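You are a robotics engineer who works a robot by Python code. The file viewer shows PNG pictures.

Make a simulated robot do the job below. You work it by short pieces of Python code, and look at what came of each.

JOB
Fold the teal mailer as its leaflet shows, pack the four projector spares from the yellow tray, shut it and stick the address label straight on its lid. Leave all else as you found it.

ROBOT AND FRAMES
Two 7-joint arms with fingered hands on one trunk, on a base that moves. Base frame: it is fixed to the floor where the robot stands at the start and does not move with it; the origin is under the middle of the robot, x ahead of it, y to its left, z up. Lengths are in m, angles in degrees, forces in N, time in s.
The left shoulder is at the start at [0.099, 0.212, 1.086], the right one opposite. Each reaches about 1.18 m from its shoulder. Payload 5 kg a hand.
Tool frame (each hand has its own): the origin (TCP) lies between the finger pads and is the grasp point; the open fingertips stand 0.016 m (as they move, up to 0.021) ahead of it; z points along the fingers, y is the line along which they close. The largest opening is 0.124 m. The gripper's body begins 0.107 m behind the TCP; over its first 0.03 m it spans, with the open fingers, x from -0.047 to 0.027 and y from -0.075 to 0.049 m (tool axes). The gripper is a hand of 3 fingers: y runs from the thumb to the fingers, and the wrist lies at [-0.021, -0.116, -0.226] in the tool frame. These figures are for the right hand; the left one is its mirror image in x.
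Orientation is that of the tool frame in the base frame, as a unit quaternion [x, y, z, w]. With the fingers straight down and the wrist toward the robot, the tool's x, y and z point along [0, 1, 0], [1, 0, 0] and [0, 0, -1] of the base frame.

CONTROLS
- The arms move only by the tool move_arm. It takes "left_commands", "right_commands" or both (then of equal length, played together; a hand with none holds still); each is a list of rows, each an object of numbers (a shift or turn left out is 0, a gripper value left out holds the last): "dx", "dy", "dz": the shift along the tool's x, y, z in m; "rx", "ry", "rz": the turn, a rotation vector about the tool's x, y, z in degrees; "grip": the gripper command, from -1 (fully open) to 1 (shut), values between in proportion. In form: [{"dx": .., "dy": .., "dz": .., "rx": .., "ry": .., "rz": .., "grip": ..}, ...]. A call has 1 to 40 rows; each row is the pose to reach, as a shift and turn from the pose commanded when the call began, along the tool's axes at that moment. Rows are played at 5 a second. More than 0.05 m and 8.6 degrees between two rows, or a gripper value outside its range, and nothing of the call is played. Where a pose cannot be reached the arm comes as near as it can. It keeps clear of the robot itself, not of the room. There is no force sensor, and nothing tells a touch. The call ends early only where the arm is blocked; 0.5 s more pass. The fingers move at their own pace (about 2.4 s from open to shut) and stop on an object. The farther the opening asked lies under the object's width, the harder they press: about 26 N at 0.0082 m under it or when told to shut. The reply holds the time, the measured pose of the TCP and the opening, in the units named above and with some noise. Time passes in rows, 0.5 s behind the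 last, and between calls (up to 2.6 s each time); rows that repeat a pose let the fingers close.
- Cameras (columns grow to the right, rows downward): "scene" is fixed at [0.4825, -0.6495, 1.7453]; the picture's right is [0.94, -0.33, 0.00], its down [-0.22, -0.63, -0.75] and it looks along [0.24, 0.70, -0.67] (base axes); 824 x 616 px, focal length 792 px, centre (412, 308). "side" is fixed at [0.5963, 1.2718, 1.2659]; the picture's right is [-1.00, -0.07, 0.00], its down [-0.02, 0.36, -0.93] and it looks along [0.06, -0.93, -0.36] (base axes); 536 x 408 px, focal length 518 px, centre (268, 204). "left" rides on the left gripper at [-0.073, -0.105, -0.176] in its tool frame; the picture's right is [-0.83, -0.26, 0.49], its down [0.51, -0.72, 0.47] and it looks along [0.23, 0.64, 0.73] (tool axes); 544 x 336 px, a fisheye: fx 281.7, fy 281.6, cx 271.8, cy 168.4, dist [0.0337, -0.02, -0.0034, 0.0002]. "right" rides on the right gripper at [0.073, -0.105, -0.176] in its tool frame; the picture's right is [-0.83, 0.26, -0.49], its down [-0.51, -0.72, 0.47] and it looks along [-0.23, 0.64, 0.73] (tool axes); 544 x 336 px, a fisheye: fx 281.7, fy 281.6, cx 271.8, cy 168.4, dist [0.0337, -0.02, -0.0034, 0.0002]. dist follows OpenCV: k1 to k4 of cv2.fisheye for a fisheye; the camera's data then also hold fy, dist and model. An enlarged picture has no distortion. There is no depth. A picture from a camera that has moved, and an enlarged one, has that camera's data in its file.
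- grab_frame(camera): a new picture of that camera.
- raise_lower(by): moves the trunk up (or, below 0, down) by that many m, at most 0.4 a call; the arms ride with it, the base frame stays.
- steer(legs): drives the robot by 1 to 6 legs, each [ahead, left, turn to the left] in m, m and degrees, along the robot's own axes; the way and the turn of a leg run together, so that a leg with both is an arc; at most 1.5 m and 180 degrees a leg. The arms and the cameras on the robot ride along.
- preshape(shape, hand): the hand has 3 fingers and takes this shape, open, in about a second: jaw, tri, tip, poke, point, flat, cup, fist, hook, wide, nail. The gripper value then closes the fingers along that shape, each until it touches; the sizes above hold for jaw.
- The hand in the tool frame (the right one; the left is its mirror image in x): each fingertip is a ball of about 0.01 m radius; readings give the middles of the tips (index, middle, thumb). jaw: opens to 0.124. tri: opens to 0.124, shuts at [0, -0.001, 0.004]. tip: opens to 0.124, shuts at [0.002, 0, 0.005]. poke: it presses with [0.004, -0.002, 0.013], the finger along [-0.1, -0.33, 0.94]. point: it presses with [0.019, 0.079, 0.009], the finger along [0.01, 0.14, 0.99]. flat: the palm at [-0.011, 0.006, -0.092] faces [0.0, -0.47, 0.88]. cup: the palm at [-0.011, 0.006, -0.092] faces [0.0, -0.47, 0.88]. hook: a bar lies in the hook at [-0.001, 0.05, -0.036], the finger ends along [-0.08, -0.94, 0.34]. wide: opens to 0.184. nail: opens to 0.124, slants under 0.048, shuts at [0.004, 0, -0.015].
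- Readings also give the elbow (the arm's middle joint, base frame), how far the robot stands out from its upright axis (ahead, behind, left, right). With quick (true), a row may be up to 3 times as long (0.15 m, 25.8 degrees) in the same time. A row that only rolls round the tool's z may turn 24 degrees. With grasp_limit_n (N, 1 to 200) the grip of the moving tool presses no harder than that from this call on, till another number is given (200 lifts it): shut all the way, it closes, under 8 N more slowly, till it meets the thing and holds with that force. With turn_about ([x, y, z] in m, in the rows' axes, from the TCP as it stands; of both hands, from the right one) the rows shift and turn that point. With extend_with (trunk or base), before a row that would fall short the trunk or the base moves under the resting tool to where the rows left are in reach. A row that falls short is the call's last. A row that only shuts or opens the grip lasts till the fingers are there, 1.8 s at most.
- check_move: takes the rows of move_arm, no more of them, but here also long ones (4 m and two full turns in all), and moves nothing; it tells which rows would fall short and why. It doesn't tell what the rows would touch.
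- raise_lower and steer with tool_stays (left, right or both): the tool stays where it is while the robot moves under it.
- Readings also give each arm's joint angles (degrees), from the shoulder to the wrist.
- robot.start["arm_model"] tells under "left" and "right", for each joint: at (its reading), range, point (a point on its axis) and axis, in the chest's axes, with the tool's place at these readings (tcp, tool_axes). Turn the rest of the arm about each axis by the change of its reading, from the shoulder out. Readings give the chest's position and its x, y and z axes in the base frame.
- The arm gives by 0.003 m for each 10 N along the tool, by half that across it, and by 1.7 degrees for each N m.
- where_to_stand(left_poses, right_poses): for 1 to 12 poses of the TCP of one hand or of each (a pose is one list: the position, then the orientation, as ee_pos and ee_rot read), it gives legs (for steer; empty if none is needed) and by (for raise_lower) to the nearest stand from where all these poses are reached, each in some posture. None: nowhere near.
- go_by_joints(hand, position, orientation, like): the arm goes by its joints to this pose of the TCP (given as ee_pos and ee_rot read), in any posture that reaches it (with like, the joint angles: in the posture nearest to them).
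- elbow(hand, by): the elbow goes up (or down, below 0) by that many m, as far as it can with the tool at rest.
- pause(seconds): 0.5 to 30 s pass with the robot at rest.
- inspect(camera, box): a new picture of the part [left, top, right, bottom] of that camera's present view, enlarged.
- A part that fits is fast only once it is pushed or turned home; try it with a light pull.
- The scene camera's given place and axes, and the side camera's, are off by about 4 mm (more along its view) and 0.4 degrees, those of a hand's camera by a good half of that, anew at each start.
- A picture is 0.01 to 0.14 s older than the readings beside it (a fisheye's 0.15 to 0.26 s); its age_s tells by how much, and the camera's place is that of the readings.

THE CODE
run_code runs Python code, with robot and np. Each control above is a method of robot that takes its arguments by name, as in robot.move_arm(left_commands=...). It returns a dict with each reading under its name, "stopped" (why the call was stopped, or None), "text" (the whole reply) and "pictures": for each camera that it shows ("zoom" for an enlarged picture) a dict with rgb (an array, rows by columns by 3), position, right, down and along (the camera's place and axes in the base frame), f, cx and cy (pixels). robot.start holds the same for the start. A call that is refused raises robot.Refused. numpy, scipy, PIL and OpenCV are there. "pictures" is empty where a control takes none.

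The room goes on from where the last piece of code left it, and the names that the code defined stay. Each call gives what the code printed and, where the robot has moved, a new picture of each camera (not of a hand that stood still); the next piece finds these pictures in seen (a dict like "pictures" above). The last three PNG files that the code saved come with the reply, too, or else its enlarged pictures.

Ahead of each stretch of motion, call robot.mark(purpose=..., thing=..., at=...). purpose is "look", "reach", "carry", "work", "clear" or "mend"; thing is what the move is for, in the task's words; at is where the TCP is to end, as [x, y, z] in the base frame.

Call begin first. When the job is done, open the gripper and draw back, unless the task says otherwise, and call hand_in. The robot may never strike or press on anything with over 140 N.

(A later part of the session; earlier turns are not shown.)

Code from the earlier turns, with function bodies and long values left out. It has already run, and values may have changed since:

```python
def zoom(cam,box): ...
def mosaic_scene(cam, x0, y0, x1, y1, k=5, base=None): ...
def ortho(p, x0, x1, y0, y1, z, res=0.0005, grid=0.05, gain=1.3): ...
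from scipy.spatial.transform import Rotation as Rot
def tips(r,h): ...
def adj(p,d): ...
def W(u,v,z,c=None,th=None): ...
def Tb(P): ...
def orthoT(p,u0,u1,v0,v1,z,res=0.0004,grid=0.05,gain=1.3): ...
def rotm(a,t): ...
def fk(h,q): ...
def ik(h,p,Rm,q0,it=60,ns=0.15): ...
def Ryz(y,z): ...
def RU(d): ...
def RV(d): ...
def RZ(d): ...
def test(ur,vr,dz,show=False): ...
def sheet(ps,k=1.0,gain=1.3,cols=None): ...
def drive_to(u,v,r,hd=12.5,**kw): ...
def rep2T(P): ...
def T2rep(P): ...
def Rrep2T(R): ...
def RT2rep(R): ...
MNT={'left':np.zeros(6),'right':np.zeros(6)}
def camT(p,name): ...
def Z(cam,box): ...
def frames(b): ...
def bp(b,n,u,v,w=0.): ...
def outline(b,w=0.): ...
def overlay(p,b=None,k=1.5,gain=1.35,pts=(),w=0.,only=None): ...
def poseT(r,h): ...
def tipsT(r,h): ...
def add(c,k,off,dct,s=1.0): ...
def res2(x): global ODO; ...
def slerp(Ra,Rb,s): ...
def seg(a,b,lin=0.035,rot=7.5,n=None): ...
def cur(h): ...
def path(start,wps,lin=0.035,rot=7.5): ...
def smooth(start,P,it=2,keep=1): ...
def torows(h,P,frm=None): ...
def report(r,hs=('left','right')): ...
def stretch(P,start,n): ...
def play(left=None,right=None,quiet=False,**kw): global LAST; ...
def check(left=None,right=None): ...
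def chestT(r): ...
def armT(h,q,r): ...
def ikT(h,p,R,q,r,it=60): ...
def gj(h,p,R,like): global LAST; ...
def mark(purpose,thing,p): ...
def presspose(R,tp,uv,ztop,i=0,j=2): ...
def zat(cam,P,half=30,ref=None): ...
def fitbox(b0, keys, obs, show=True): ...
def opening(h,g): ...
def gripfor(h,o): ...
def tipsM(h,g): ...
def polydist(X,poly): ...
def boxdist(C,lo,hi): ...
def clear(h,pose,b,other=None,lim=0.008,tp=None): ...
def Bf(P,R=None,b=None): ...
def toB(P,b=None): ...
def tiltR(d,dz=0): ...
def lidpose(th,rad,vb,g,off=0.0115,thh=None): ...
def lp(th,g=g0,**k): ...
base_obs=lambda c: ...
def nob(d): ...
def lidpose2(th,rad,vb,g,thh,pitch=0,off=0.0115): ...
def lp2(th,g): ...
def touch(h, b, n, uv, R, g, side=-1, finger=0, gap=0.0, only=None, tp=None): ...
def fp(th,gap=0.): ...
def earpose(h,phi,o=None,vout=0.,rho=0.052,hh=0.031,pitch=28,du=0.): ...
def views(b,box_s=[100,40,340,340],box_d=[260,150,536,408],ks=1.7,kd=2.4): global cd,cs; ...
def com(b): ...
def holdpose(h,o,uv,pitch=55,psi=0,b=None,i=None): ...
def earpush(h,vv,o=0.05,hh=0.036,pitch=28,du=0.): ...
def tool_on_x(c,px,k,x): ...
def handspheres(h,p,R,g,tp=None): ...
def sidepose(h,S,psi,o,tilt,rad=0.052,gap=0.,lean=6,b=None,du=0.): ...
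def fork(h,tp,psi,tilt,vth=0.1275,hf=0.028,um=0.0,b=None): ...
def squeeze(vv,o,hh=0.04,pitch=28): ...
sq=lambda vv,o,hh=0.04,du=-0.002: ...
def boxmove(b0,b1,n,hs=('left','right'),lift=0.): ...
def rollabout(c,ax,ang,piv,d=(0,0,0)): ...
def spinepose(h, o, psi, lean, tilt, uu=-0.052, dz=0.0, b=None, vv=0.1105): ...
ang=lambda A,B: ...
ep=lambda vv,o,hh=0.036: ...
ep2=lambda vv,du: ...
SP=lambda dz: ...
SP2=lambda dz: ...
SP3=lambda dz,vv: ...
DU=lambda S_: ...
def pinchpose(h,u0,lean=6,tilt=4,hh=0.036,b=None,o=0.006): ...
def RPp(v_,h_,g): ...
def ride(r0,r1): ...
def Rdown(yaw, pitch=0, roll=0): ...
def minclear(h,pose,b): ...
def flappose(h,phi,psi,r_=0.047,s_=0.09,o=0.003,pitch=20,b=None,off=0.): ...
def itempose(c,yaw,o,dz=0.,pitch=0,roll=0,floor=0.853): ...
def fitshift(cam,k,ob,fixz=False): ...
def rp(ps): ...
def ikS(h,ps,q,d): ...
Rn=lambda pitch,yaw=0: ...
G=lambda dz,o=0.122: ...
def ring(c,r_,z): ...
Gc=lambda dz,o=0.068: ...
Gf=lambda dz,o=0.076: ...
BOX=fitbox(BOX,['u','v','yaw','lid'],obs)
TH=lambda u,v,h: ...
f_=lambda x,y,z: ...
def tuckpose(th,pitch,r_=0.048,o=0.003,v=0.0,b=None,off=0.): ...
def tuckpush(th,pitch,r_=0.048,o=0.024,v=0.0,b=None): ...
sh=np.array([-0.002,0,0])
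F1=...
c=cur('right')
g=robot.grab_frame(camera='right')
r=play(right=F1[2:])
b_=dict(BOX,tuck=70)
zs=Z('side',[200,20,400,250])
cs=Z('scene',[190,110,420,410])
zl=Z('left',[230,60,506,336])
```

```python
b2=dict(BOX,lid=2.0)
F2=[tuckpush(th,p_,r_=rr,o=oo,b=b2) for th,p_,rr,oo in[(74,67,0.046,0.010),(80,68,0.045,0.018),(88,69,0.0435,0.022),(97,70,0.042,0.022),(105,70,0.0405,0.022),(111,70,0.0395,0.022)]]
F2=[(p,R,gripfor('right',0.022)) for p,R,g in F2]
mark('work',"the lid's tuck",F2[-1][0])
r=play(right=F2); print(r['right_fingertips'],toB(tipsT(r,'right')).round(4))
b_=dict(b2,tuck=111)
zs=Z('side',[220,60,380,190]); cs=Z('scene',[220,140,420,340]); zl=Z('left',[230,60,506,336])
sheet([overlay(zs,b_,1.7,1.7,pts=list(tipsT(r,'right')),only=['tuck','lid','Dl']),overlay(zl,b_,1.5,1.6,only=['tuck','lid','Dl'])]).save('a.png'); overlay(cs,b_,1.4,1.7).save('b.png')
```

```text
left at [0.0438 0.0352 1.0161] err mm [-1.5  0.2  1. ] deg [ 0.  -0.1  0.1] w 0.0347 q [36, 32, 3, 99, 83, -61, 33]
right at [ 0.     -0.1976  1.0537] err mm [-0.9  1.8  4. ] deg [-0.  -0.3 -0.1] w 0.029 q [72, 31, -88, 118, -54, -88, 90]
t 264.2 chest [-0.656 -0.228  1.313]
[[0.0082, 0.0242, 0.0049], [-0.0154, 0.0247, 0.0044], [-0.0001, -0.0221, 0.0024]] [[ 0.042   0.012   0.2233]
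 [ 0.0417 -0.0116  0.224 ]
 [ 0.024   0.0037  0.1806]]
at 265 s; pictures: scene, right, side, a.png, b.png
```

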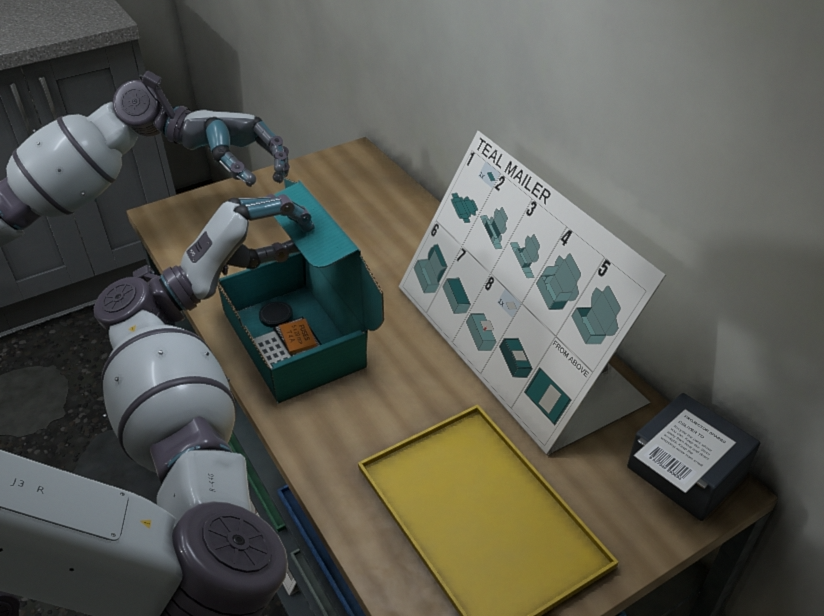

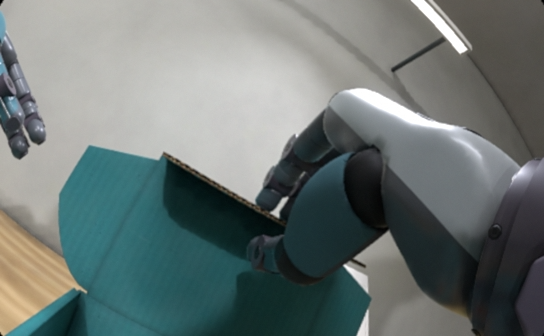

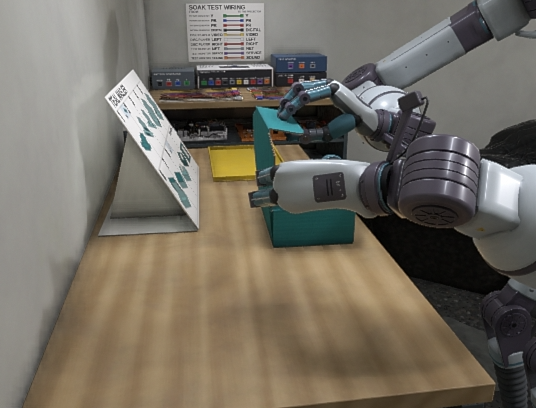

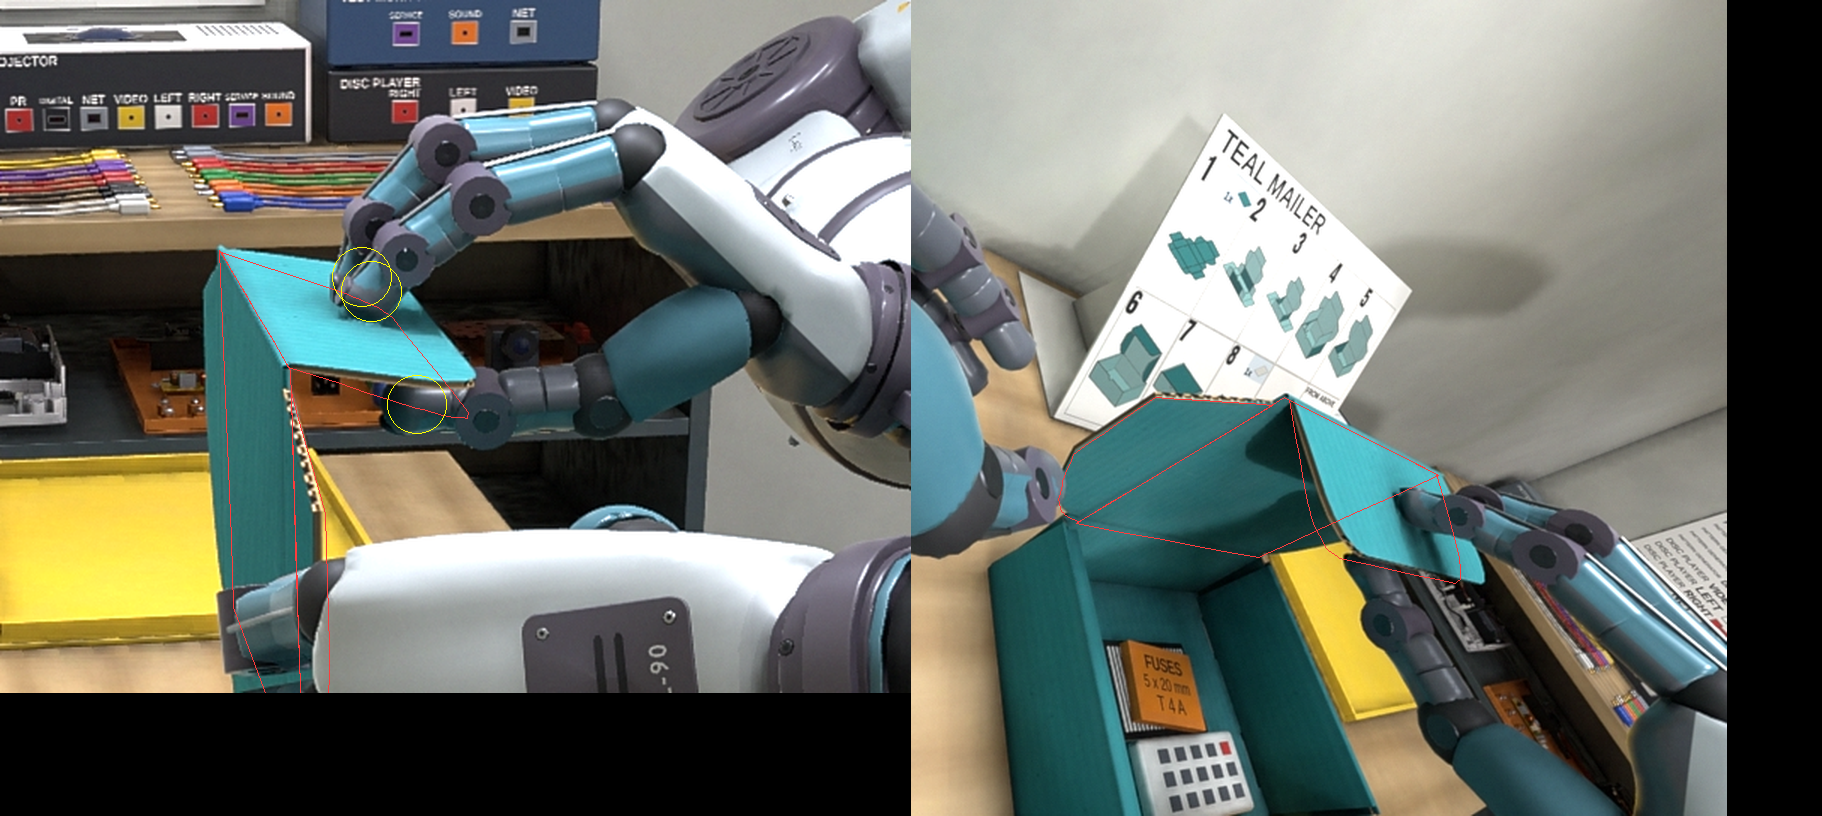

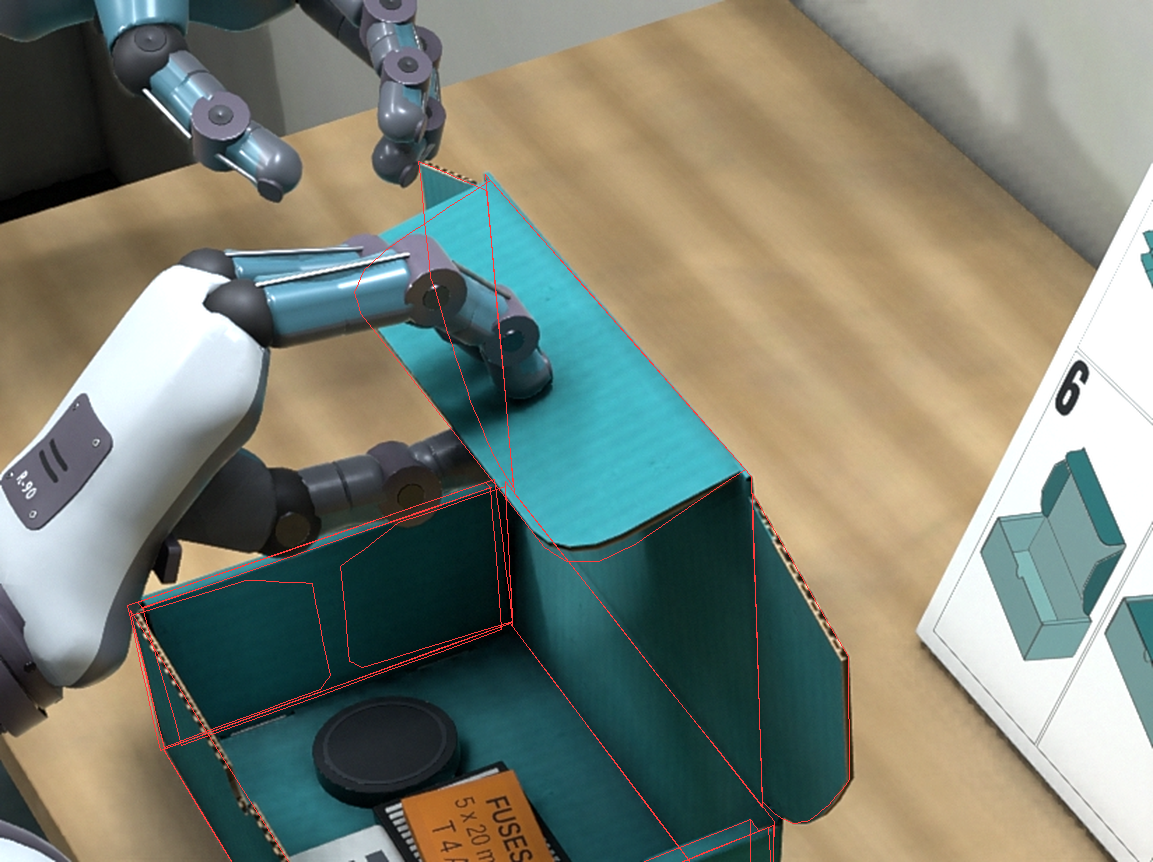

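```python
def flappush(h,phi,psi,r_=0.045,s_=0.105,o=0.022,pitch=20,b=None,R=None):
    # finger pads (mid of index and middle) on the flap's outer face
    m,s=('l',1) if h=='left' else ('r',-1); b=dict(b or BOX,**{'D'+m:phi})
    if R is None: R=flappose(h,phi,psi,pitch=pitch,b=dict(b,lid=BOX['lid']))[1]
    g=gripfor(h,o); tp=tipsM(h,g); P=bp(b,'D'+m,0.147+s_,s*(0.1045+r_),-0.0115); return (P-R@((tp[0]+tp[1])/2),R,g)
B6=dict(BOX,tuck=67); SP=0.104
c=cur('right'); g34=gripfor('right',0.034)
push=(c[0]+[0.001,0,-0.006],c[1],c[2])
Rs=flappose('right',0,5,0.047,SP,o=0.034); Ro=flappose('right',0,8,0.10,SP,o=0.034); Ls=flappose('left',0,5,0.047,SP,o=0.034)
out1=(c[0]+[-0.012,0,0.018],c[1],g34); out2=(c[0]+[-0.05,-0.012,0.028],c[1],g34)
WR=[(Bf([-0.045,-0.11,0.215]),slerp(c[1],Ro[1],0.4),g34,0.04),(Bf([0.02,-0.215,0.20]),slerp(c[1],Ro[1],0.8),g34,0.04),Ro+(0.03,),Rs+(0.018,)]
PR=[out1,out2]+smooth(out2,path(out2,WR),it=2); PL=[cur('left')]*(len(PR)-7)+stretch(path(cur('left'),[Ls+(0.012,)]),cur('left'),7)
print(len(PR),[(i,x) for i,x in enumerate([clear('right',ps,B6,lim=0.008,other=pl) for ps,pl in zip(PR,PL)]) if x])
print([(i,x) for i,x in enumerate([clear('left',ps,B6,lim=0.008) for ps in PL]) if x])
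ARC=[(7,9),(15,15),(23,22),(31,29),(39,36),(47,43),(55,49),(62,54)]; PSH=[(70,56,0.044),(79,56,0.043),(88,56,0.041),(96,56,0.040)]
FF={h:[flappose(h,f_,p_,0.046,SP,o=0.0005) for f_,p_ in ARC]+[flappush(h,f_,p_,rr,SP-0.003) for f_,p_,rr in PSH] for h in('left','right')}
for i,f_ in enumerate([a[0] for a in ARC+PSH]):
    b_=dict(B6,Dl=f_,Dr=f_); print(f_,toB(FF['right'][i][0]).round(3),{k:v for k,v in clear('right',FF['right'][i],b_,lim=0.008,other=FF['left'][i]).items() if 'tip-D' not in k})
print(robot.check_move(right_commands=torows('right',[push]+PR+FF['right']),left_commands=torows('left',[cur('left')]+PL+FF['left']))['text'])
cc,Rcc=chestT(r)
for h,PP in(('right',PR+FF['right']),('left',PL[-8:]+FF['left'])):
    q=np.radians(r[h+'_joint angles'])
    for ps in PP[1::2]:
        q,e,mg,J=ik(h,Rcc.T@(ps[0]-cc),Rcc.T@ps[1],q,it=30); print(h,round(e*1000),round(mg),np.degrees(q).round().astype(int).tolist(),(J[3]@Rcc.T+cc).round(2))
```

```text
20 [(0, {'middletip-tuck': -6, 'indextip-tuck': -6, 'index-tuck': -3, 'middlenail-tuck': -2, 'middle-tuck': -2, 'indexnail-tuck': 0})]
[]
7 [ 0.079 -0.154  0.178] {'index-Dr': 3}
15 [ 0.072 -0.153  0.179] {'index-Dr': 3}
23 [ 0.066 -0.15   0.179] {'index-Dr': 4}
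31 [ 0.06  -0.147  0.179] {'index-Dr': 4}
39 [ 0.054 -0.143  0.18 ] {'index-Dr': 4}
47 [ 0.049 -0.139  0.18 ] {'index-Dr': 4}
55 [ 0.045 -0.133  0.18 ] {'index-Dr': 4}
62 [ 0.041 -0.128  0.18 ] {'index-Dr': 5}
70 [ 0.034 -0.116  0.182] {'index-Dr': 8}
79 [ 0.031 -0.109  0.182] {}
88 [ 0.031 -0.103  0.182] {'indexnail-Dr': 7, 'middlenail-Dr': 7}
96 [ 0.03  -0.097  0.182] {'indexnail-Dr': 4, 'middlenail-Dr': 6}
every row is in reach
left fingertips at the last pose, as now bent (base frame): [[0.626, 0.417, 1.039], [0.617, 0.421, 1.016], [0.6, 0.368, 1.034]]
right fingertips at the last pose, as now bent (base frame): [[0.668, 0.198, 1.039], [0.661, 0.192, 1.017], [0.634, 0.224, 1.033]]
right 0 17 [56, 31, -72, 127, -61, -80, 78] [-0.39 -0.65  0.96]
right 0 11 [46, 34, -60, 133, -51, -72, 81] [-0.44 -0.68  0.94]
right 0 7 [40, 38, -50, 137, -38, -66, 84] [-0.49 -0.71  0.95]
right 0 5 [36, 44, -40, 139, -22, -59, 89] [-0.52 -0.75  0.96]
right 0 7 [34, 49, -31, 137, -4, -50, 92] [-0.54 -0.79  0.99]
right 0 13 [33, 54, -25, 131, 15, -39, 92] [-0.55 -0.82  1.03]
right 0 21 [38, 60, -28, 123, 37, -29, 87] [-0.54 -0.84  1.07]
right 0 31 [51, 62, -42, 113, 63, -20, 75] [-0.49 -0.85  1.11]
right 0 37 [58, 60, -49, 107, 82, -19, 62] [-0.46 -0.84  1.11]
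right 0 38 [58, 56, -49, 106, 80, -21, 63] [-0.44 -0.82  1.09]
right 0 30 [47, 52, -37, 114, 46, -29, 92] [-0.48 -0.8   1.04]
right 0 22 [34, 38, -21, 122, 22, -47, 101] [-0.52 -0.72  0.94]
right 0 17 [29, 21, -16, 127, 1, -60, 101] [-0.54 -0.6   0.87]
right 0 15 [27, 10, -17, 129, -16, -67, 102] [-0.56 -0.51  0.84]
right 0 15 [26, 7, -19, 129, -22, -68, 103] [-0.56 -0.48  0.84]
right 0 15 [26, 6, -21, 129, -23, -69, 103] [-0.56 -0.47  0.83]
left 0 45 [36, 33, 1, 99, 83, -60, 34] [-0.5   0.24  0.93]
left 0 44 [37, 33, -2, 100, 82, -58, 36] [-0.49  0.24  0.93]
left 0 43 [38, 33, -4, 101, 80, -56, 39] [-0.48  0.24  0.93]
left 0 42 [40, 33, -7, 102, 78, -55, 41] [-0.47  0.24  0.94]
left 0 34 [35, 34, -7, 110, 64, -49, 57] [-0.51  0.25  0.93]
left 0 25 [29, 28, -5, 119, 38, -51, 76] [-0.54  0.21  0.89]
left 0 18 [26, 18, -6, 126, 13, -58, 87] [-0.56  0.13  0.86]
left 0 15 [25, 10, -9, 129, -6, -63, 94] [-0.57  0.07  0.84]
left 0 14 [25, 9, -12, 130, -12, -65, 97] [-0.57  0.05  0.84]
left 0 14 [25, 9, -14, 130, -13, -66, 98] [-0.57  0.05  0.84]
at 265 s; pictures: scene, side
```

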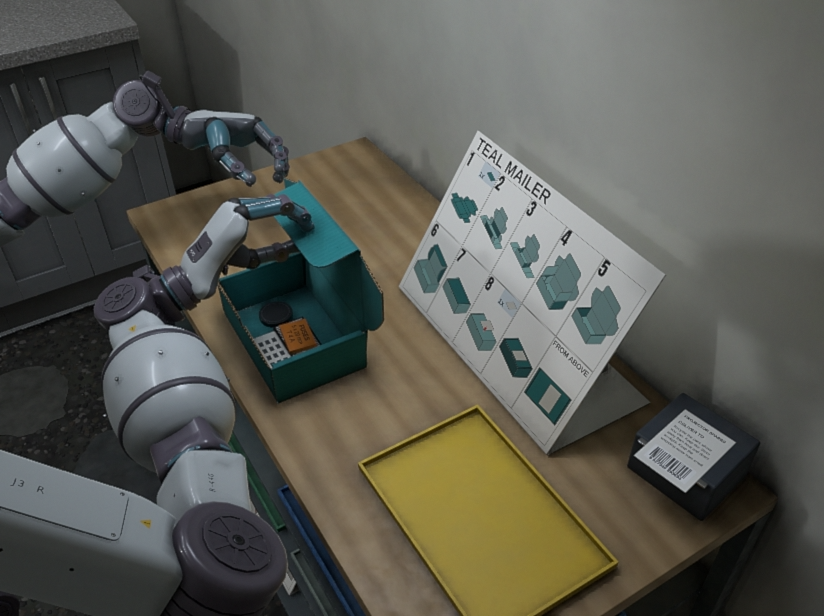

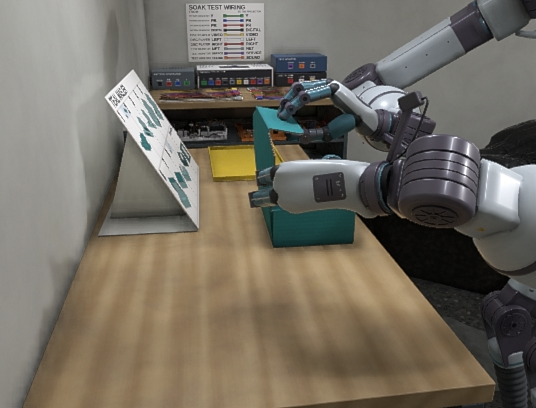

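```python
r=play(right=[push],quiet=True); zs0=Z('side',[220,60,380,190])
mark('reach',"the lid's two side flaps",Rs[0]); r=play(right=PR,left=PL)
for h in('left','right'): print(toB(tipsT(r,h)).round(4))
zs=Z('side',[220,60,380,260]); cs=Z('scene',[200,130,420,410]); zl=Z('left',[170,60,446,336]); zr=Z('right',[100,60,376,336])
sheet([overlay(zl,B6,1.5,1.6,only=['tuck','lid','Dl','Sl']),overlay(zr,B6,1.5,1.6,only=['tuck','lid','Dr','Sr'])]).save('a.png'); overlay(cs,B6,1.6,1.7).save('b.png'); sheet([overlay(zs0,dict(b2,tuck=111),1.5,1.7,only=['tuck']),overlay(zs,B6,1.9,1.7)]).save('c.png')
```

```text
left at [ 0.0579 -0.0481  1.0287] err mm [-0.8 -0.7 -0.7] deg [-0.1  0.3  0.1] w 0.0347 q [39, 28, -3, 102, 76, -59, 40]
right at [ 0.0522 -0.3576  1.0301] err mm [0.1 0.2 0.7] deg [ 0.   0.2 -0. ] w 0.033 q [95, 62, -97, 106, 30, -1, 128]
t 270.0 chest [-0.655 -0.228  1.313]
[[0.1115 0.1492 0.1824]
 [0.1095 0.1577 0.159 ]
 [0.0558 0.1492 0.1776]]
[[ 0.1121 -0.1502  0.1838]
 [ 0.1109 -0.1591  0.1612]
 [ 0.057  -0.149   0.1795]]
at 270 s; pictures: scene, right, left, side, a.png, b.png
```

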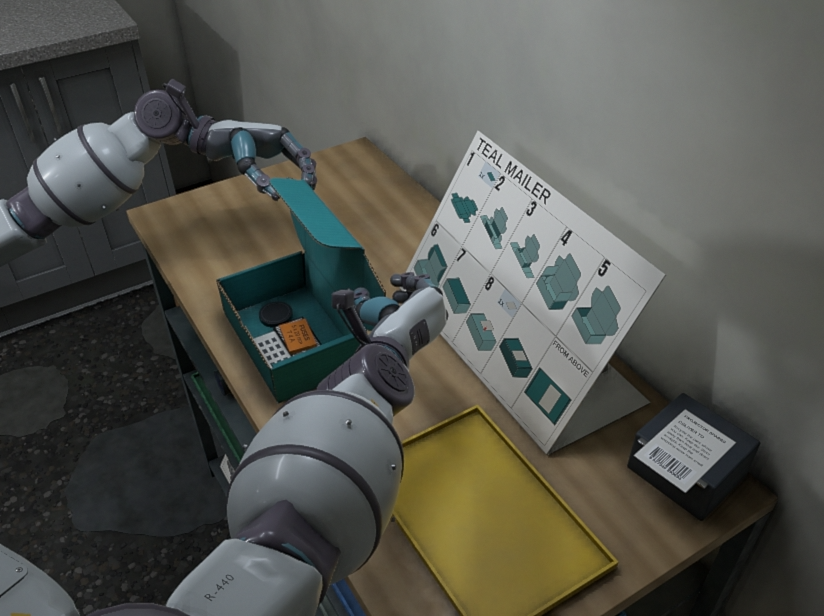

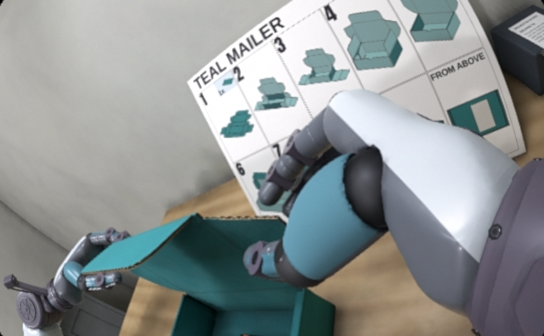

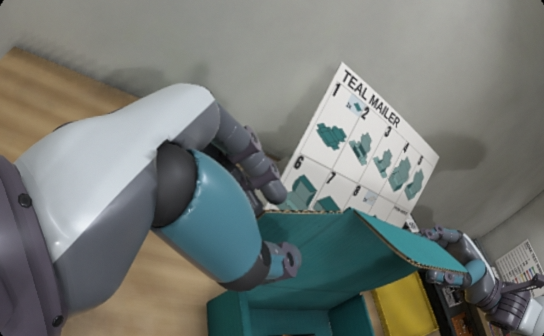

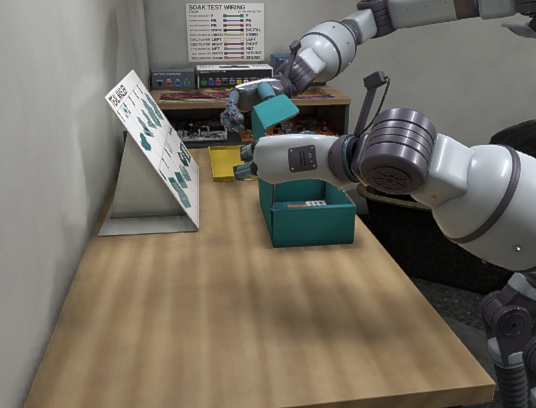

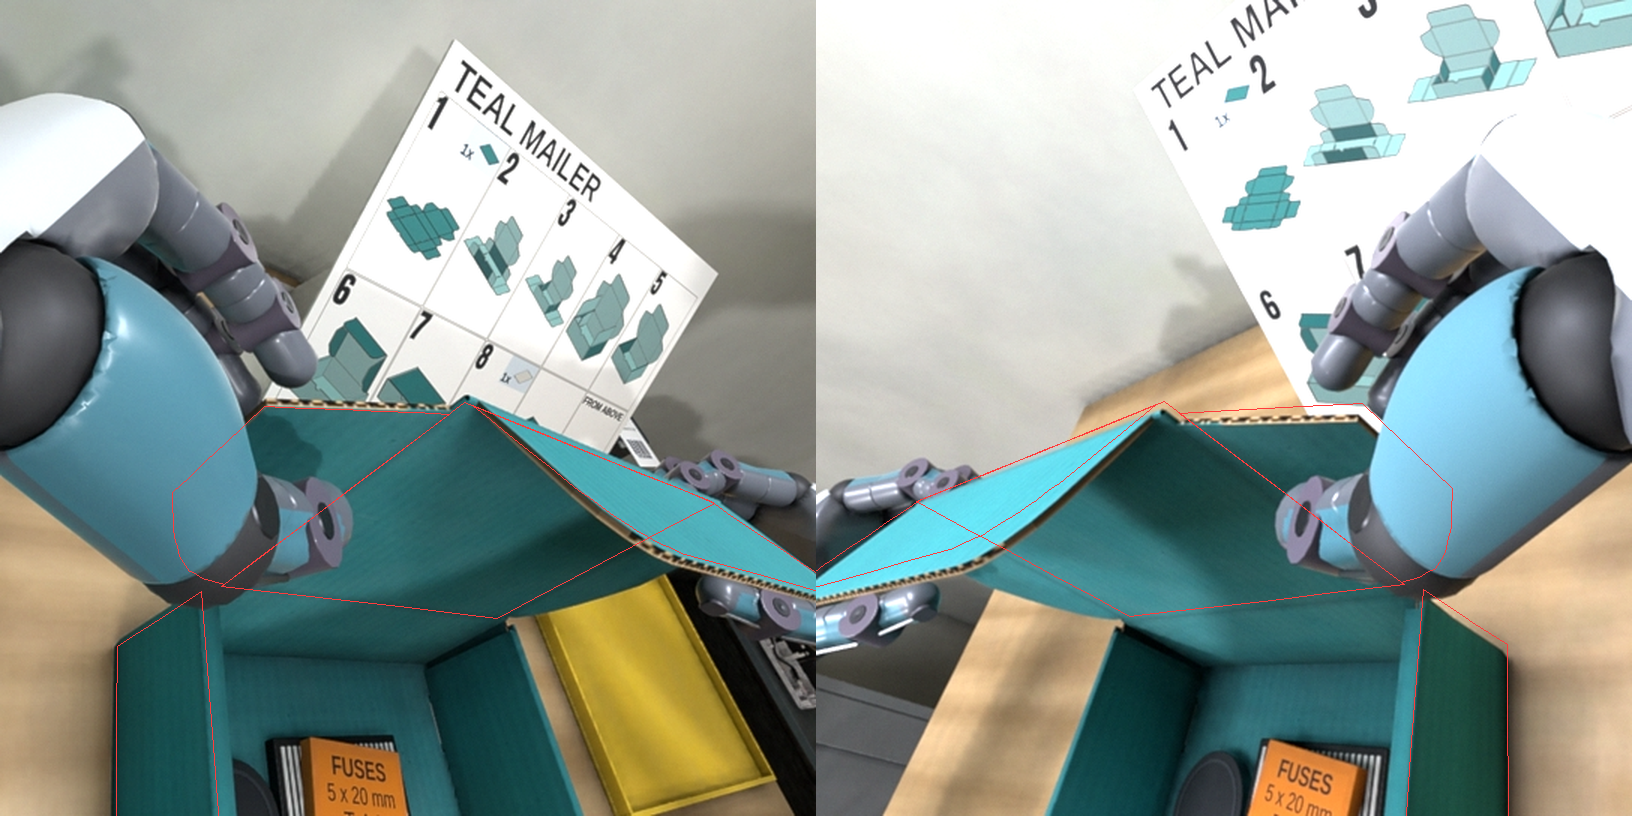

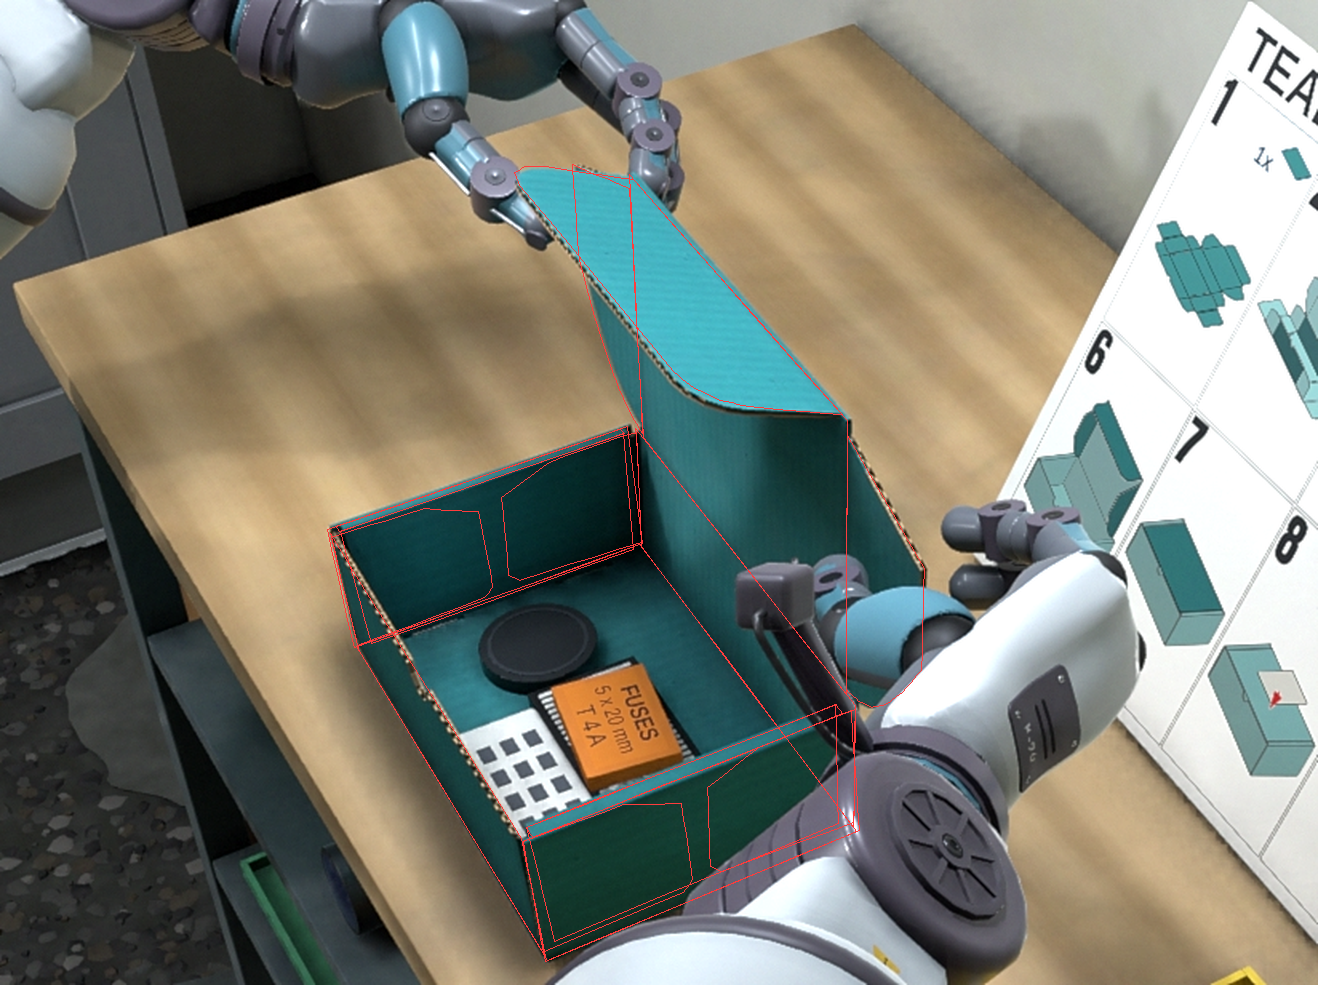

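```python
B6=dict(BOX,tuck=69)
cl,cr=cur('left'),cur('right'); gs=FF['left'][0][2]
mark('work',"the lid's two side flaps",FF['right'][-1][0])
r=play(left=[(cl[0],cl[1],gs)],right=[(cr[0],cr[1],gs)],grasp_limit_n=10,quiet=True); print(r['left_width'],r['right_width'])
assert max(r['left_width'],r['right_width'])<0.012
r=play(left=FF['left'][:8],right=FF['right'][:8])
for h in('left','right'): print(r[h+'_fingertips'],toB(tipsT(r,h)).round(4).tolist())
b_=dict(B6,Dl=62,Dr=62)
cs=Z('scene',[200,130,420,410]); zl=Z('left',[170,60,446,336]); zr=Z('right',[100,60,376,336])
sheet([overlay(zl,b_,1.5,1.6,only=['tuck','lid','Dl','Sl','Dr']),overlay(zr,b_,1.5,1.6,only=['tuck','lid','Dr','Sr','Dl'])]).save('a.png'); overlay(cs,b_,1.6,1.7).save('b.png')
print(MNT)
```

```text
0.0017 0.0
left at [ 0.0143 -0.0717  1.0338] err mm [-0.6  1.7  1.9] deg [-0.3 -0.1  0.4] w 0.0 q [25, 9, -8, 129, -6, -63, 92]
right at [ 0.0089 -0.3318  1.0348] err mm [-0.6 -1.8  2.9] deg [ 0.1 -0.3 -0. ] w 0.0004 q [61, 47, -63, 129, -11, -79, 153]
t 274.4 chest [-0.657 -0.228  1.314]
[[-0.0087, 0.0081, 0.005], [0.0164, 0.0092, 0.0044], [-0.0003, -0.0103, 0.0029]] [[0.0522, 0.1322, 0.1881], [0.0441, 0.1382, 0.1651], [0.0371, 0.12, 0.1819]]
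[[0.0083, 0.0093, 0.0048], [-0.016, 0.0088, 0.0064], [-0.0004, -0.009, 0.0034]] [[0.0527, -0.1334, 0.1888], [0.0456, -0.1369, 0.1658], [0.038, -0.1211, 0.1819]]
{'left': array([-0.00092412,  0.00191286,  0.00063411, -0.00024253, -0.00337699,
        0.00286969]), 'right': array([ 0.0010697 ,  0.00238722, -0.00357101, -0.00012878,  0.0005479 ,
       -0.00245477])}
at 275 s; pictures: scene, right, left, side, a.png, b.png
```

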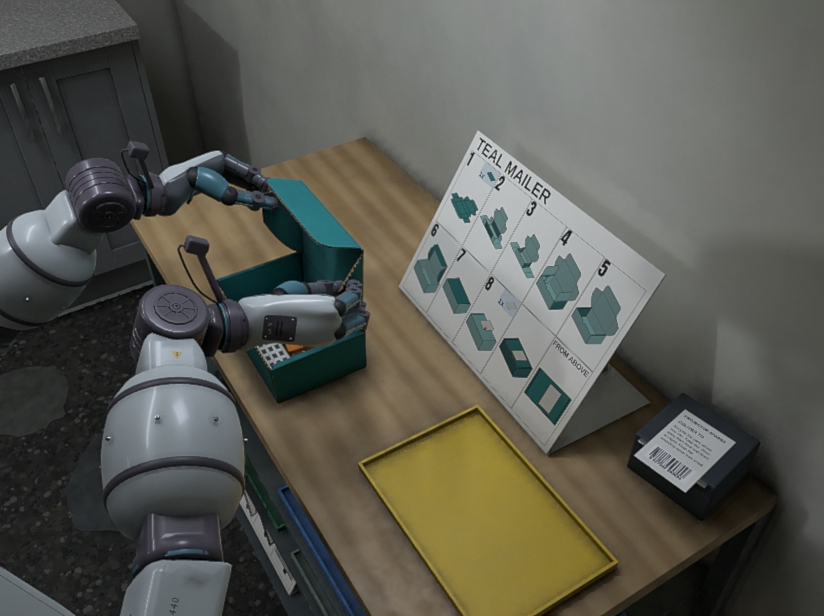

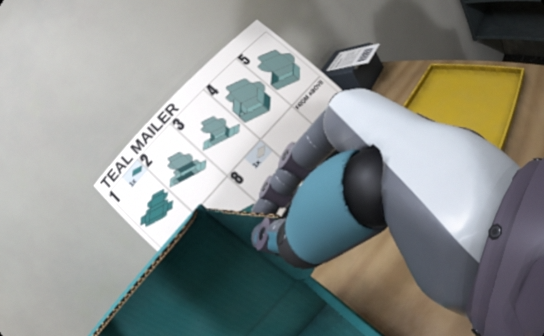

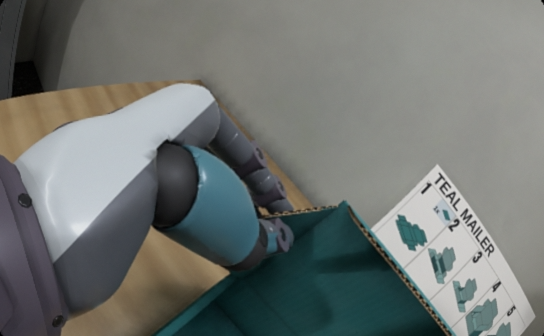

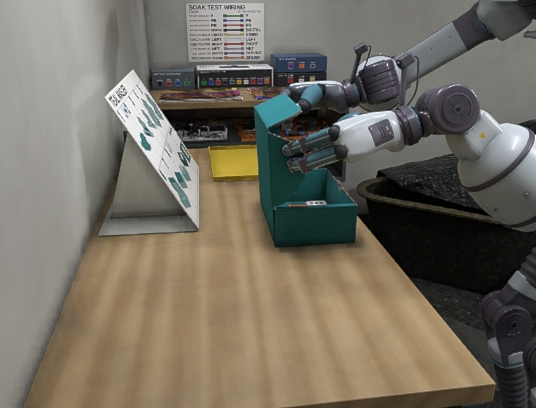

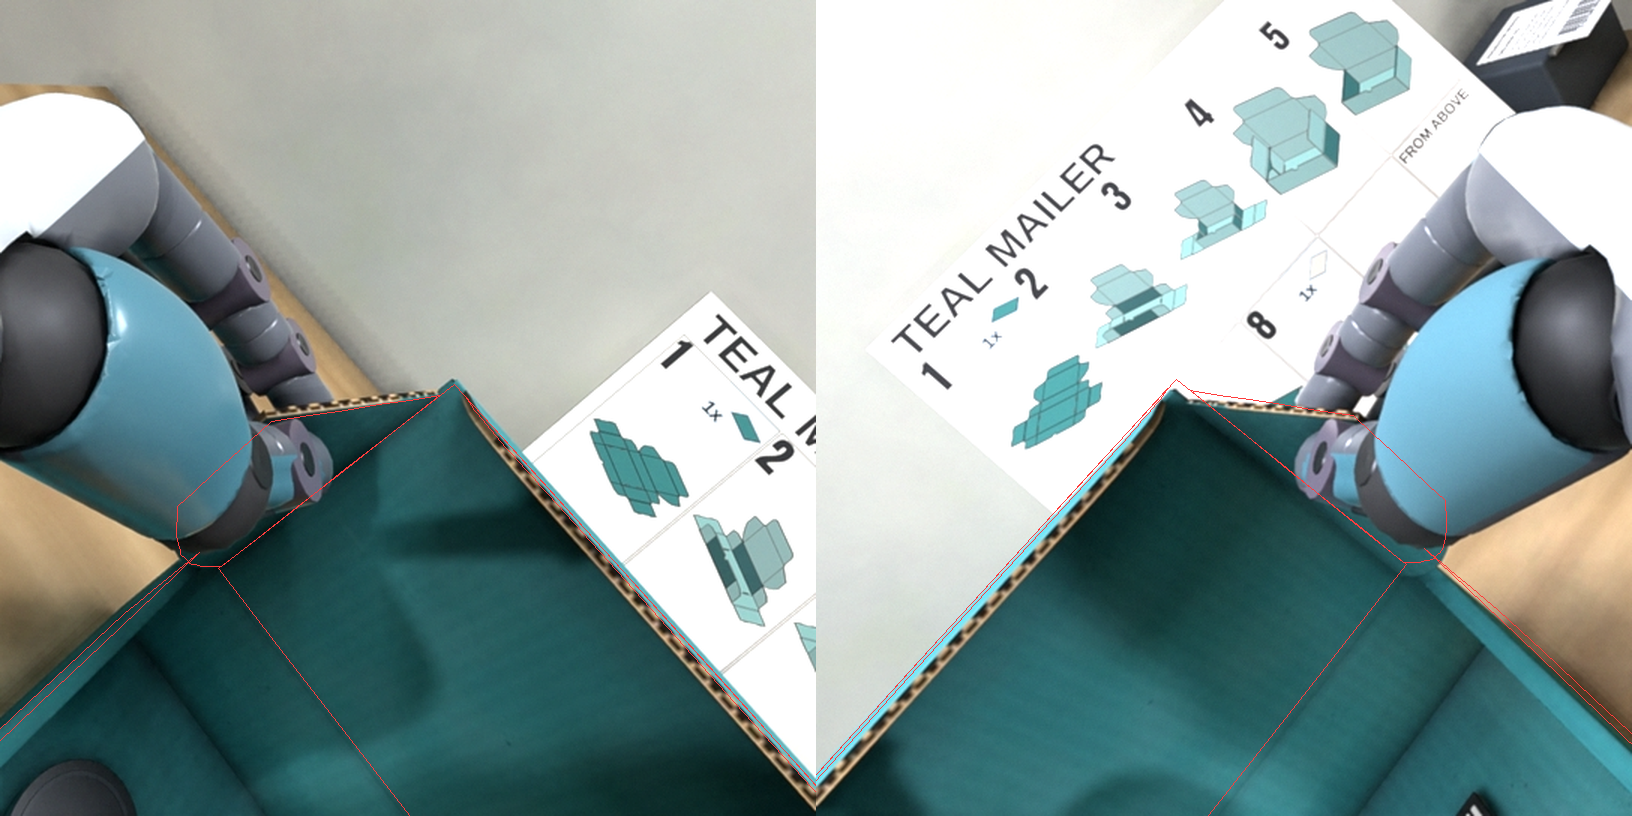

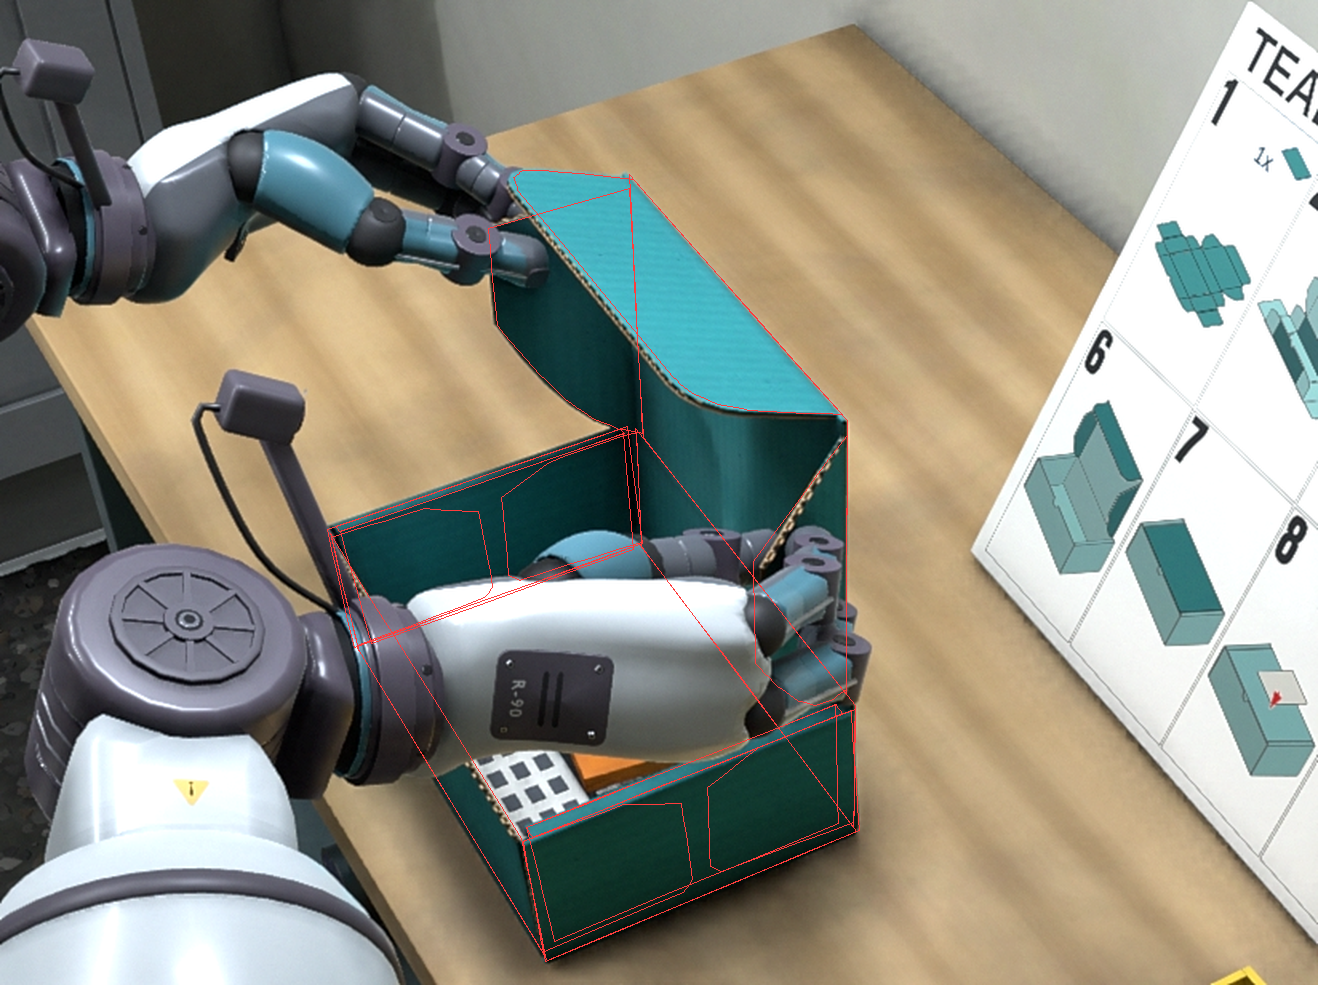

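```python
def Rflap(h,psi,pitch): return flappose(h,0,psi,pitch=pitch,b=dict(BOX,lid=90-BOX['B']))[1]
def idxpush(h,phi,psi,pitch,r_,s_,o,lid=None,b=None):
    m,s=('l',1) if h=='left' else ('r',-1); b=dict(b or BOX,**{'D'+m:phi})
    if lid is not None: b['lid']=lid
    R=Rflap(h,psi,pitch); g=gripfor(h,o); P=bp(b,'D'+m,0.147+s_,s*(0.1045+r_),-0.0112); return (P-R@tipsM(h,g)[0],R,g)
for h in('left','right'):
    m,s=('l',1) if h=='left' else ('r',-1); Fm=frames(dict(BOX,**{'D'+m:60}))['D'+m]; print(h,((tipsT(r,h)-Fm[1])@Fm[0]-[0.147,s*0.1045,0]).round(4).tolist())
SA={}; n=10
for h in('left','right'):
    SA[h]=[]
    for i in range(1,n+1):
        k=i/n; o=min(0.05,0.05*i/8); ps=idxpush(h,62+33*k,54-12*k,23-11*k,0.045-0.007*k,0.113+0.001*k,o); SA[h].append((ps[0],ps[1],gripfor(h,0.05),o))
    print((SA[h][0][0]-cur(h)[0]).round(4),np.degrees(Rot.from_matrix(SA[h][0][1]@cur(h)[1].T).magnitude()).round(1))
for i in(0,3,6,9):
    f_=62+3.3*(i+1); ps=lambda h:(SA[h][i][0],SA[h][i][1],gripfor(h,SA[h][i][3])); print(f_,toB(ps('right')[0]).round(3),clear('right',ps('right'),dict(B6,Dl=f_,Dr=f_),lim=0.008,other=ps('left')))
LL=list(np.linspace(BOX['lid'],55.5,13)[1:])
SC={h:[idxpush(h,95,42-4*(i+1)/12,12-4*(i+1)/12,0.038,0.114,0.05,lid=l) for i,l in enumerate(LL)] for h in('left','right')}
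for i in(2,5,8,10,11): print(round(LL[i]),toB(SC['right'][i][0]).round(3),clear('right',SC['right'][i],dict(B6,Dl=95,Dr=95,lid=LL[i]),lim=0.012,other=SC['left'][i]))
print(robot.check_move(**{h+'_commands':torows(h,[x[:3] for x in SA[h]]+SC[h]) for h in SA})['text'])
cc,Rcc=chestT(r)
for h in SA:
    q=np.radians(r[h+'_joint angles'])
    for ps in (SA[h]+SC[h])[1::4]:
        q,e,mg,J=ik(h,Rcc.T@(ps[0]-cc),Rcc.T@ps[1],q,it=30,ns=0.02); print(h,round(e*1000),round(mg),np.degrees(q).round().astype(int).tolist(),(J[3]@Rcc.T+cc).round(2))
```

```text
left [[0.1136, 0.0428, -0.0072], [0.0902, 0.0517, -0.0091], [0.1065, 0.0494, 0.0106]]
right [[0.1144, -0.043, -0.0085], [0.091, -0.0497, -0.0087], [0.1066, -0.0492, 0.0092]]
[-0.005   0.      0.0012] 2.5
[-0.005   0.0002  0.0012] 2.5
65.3 [ 0.037 -0.128  0.182] {'indextip-Dr': 0, 'thumbtip-Dr': 0, 'middletip-Dr': 2}
75.2 [ 0.028 -0.115  0.182] {'indextip-Dr': 0, 'middletip-Dr': 3}
85.1 [ 0.02  -0.102  0.182] {'indextip-Dr': 0, 'middletip-Dr': 4, 'indexnail-Dr': 7, 'middlenail-Dr': 8}
95.0 [ 0.017 -0.094  0.181] {'indextip-Dr': 0, 'middletip-Dr': 4, 'indexnail-Dr': 4, 'middlenail-Dr': 5}
14 [-0.01  -0.095  0.17 ] {'indextip-Dr': 0, 'indexnail-Dr': 4, 'middletip-Dr': 4, 'middlenail-Dr': 5}
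28 [-0.033 -0.095  0.153] {'indextip-Dr': 0, 'indexnail-Dr': 4, 'middletip-Dr': 4, 'middlenail-Dr': 5}
42 [-0.052 -0.096  0.131] {'indextip-Dr': 0, 'indexnail-Dr': 4, 'middletip-Dr': 4, 'middlenail-Dr': 5}
51 [-0.062 -0.096  0.114] {'middletip-Pr': 12, 'indextip-Dr': 0, 'indexnail-Dr': 4, 'middletip-Dr': 4, 'middlenail-Dr': 5}
56 [-0.065 -0.096  0.105] {'middletip-Fr': 8, 'thumbtip-tuck': 11, 'middletip-Sr': 3, 'middlenail-Sr': 9, 'middletip-Pr': 3, 'middlenail-Pr': 6, 'middletip-Ir': 3, 'middlenail-Ir': 6, 'indextip-Dr': 0, 'indexnail-Dr': 4, 'middletip-Dr': 4, 'middlenail-Dr': 5}
every row is in reach
left fingertips at the last pose, as now bent (base frame): [[0.526, 0.378, 0.965], [0.523, 0.38, 0.94], [0.511, 0.365, 0.956]]
right fingertips at the last pose, as now bent (base frame): [[0.564, 0.189, 0.964], [0.563, 0.186, 0.94], [0.547, 0.194, 0.956]]
left 0 15 [23, 11, -8, 129, -4, -58, 92] [-0.58  0.07  0.84]
left 0 15 [21, 13, -8, 129, 1, -51, 92] [-0.6   0.08  0.84]
left 0 16 [20, 15, -9, 128, 7, -44, 92] [-0.61  0.11  0.84]
left 0 14 [14, 16, -8, 130, 8, -39, 92] [-0.66  0.12  0.85]
left 0 14 [9, 17, -7, 130, 9, -33, 91] [-0.7   0.12  0.85]
left 0 16 [5, 19, -8, 128, 11, -25, 90] [-0.73  0.13  0.86]
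right 0 15 [56, 46, -59, 129, -15, -75, 151] [-0.42 -0.76  1.03]
right 0 15 [49, 46, -55, 129, -19, -67, 151] [-0.45 -0.76  1.01]
right 0 16 [44, 44, -50, 128, -22, -57, 151] [-0.48 -0.75  0.98]
right 0 13 [35, 44, -45, 131, -27, -53, 150] [-0.53 -0.75  0.96]
right 0 13 [26, 42, -40, 131, -32, -47, 150] [-0.58 -0.74  0.94]
right 0 15 [17, 38, -35, 129, -37, -39, 149] [-0.63 -0.72  0.92]
at 275 s; pictures: scene, side
```

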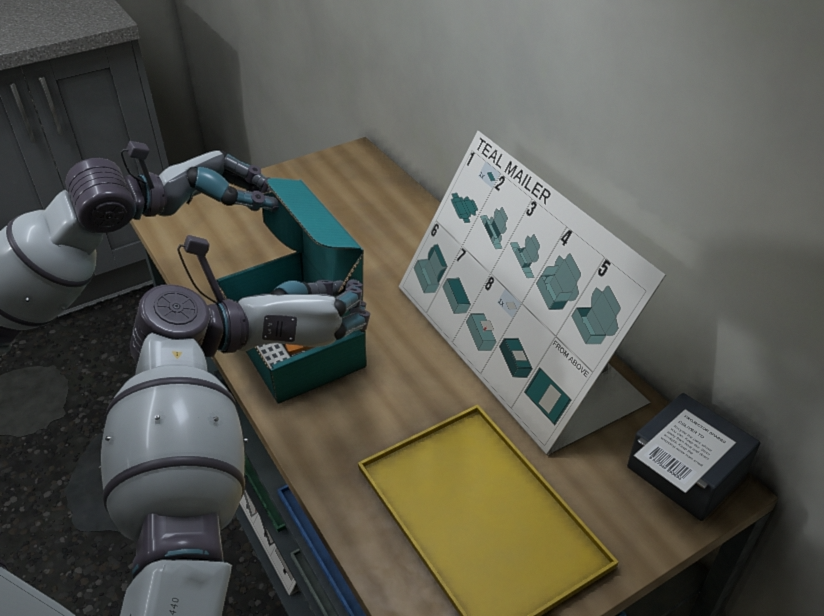

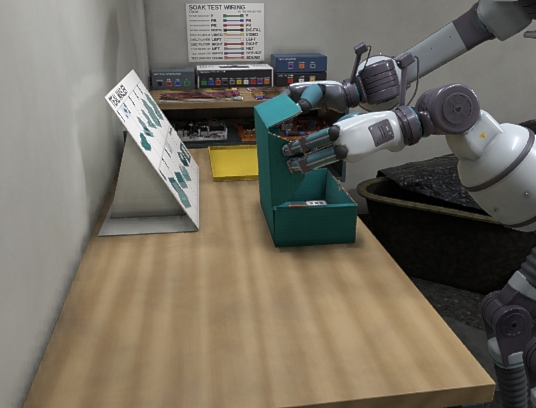

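```python
def idxpush(h,phi,psi,pitch,r_,s_,o,lid=None,b=None,w=0.0104):
    m,s=('l',1) if h=='left' else ('r',-1); b=dict(b or BOX,**{'D'+m:phi})
    if lid is not None: b['lid']=lid
    R=Rflap(h,psi,pitch); g=gripfor(h,o); P=bp(b,'D'+m,0.147+s_,s*(0.1045+r_),-w); return (P-R@tipsM(h,g)[0],R,g)
SA={h:[idxpush(h,62+33*i/10,54-12*i/10,23-11*i/10,0.0435-0.006*i/10,0.112+0.001*i/10,min(0.05,0.05*i/8))[:2]+(gripfor(h,0.05),) for i in range(1,11)] for h in('left','right')}
mark('work',"the lid's two side flaps",SA['right'][-1][0])
r=play(left=SA['left'],right=SA['right'])
for h in('left','right'): print(r[h+'_fingertips'],toB(tipsT(r,h)).round(4).tolist())
b_=dict(B6,Dl=95,Dr=95)
cs=Z('scene',[200,130,420,410]); zl=Z('left',[200,116,420,336]); zr=Z('right',[124,116,344,336])
sheet([overlay(zl,b_,1.6,1.9,only=['tuck','lid','Dl','Sl','Dr']),overlay(zr,b_,1.6,1.9,only=['tuck','lid','Dr','Sr','Dl'])]).save('a.png'); overlay(cs,b_,1.6,1.7).save('b.png')
```

```text
left at [-0.0108 -0.1061  1.0323] err mm [-1.2  1.4  0.4] deg [0.1 0.1 0.4] w 0.05 q [20, 16, -10, 128, 5, -44, 95]
right at [-0.0128 -0.2949  1.0328] err mm [ 0.8 -0.2  0.9] deg [-0.1  0.5 -0.1] w 0.0503 q [46, 45, -52, 128, -22, -58, 152]
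t 277.1 chest [-0.655 -0.227  1.313]
[[-0.0083, 0.0343, 0.0053], [0.0148, 0.0357, 0.0049], [-0.0004, -0.0361, 0.0024]] [[0.0465, 0.113, 0.1878], [0.044, 0.1178, 0.1653], [-0.0085, 0.0689, 0.1807]]
[[0.0074, 0.0326, 0.0049], [-0.016, 0.035, 0.0044], [-0.0002, -0.0361, 0.0027]] [[0.047, -0.1109, 0.1873], [0.045, -0.1165, 0.1646], [-0.0066, -0.0677, 0.1807]]
at 277 s; pictures: scene, right, left, side, a.png, b.png
```

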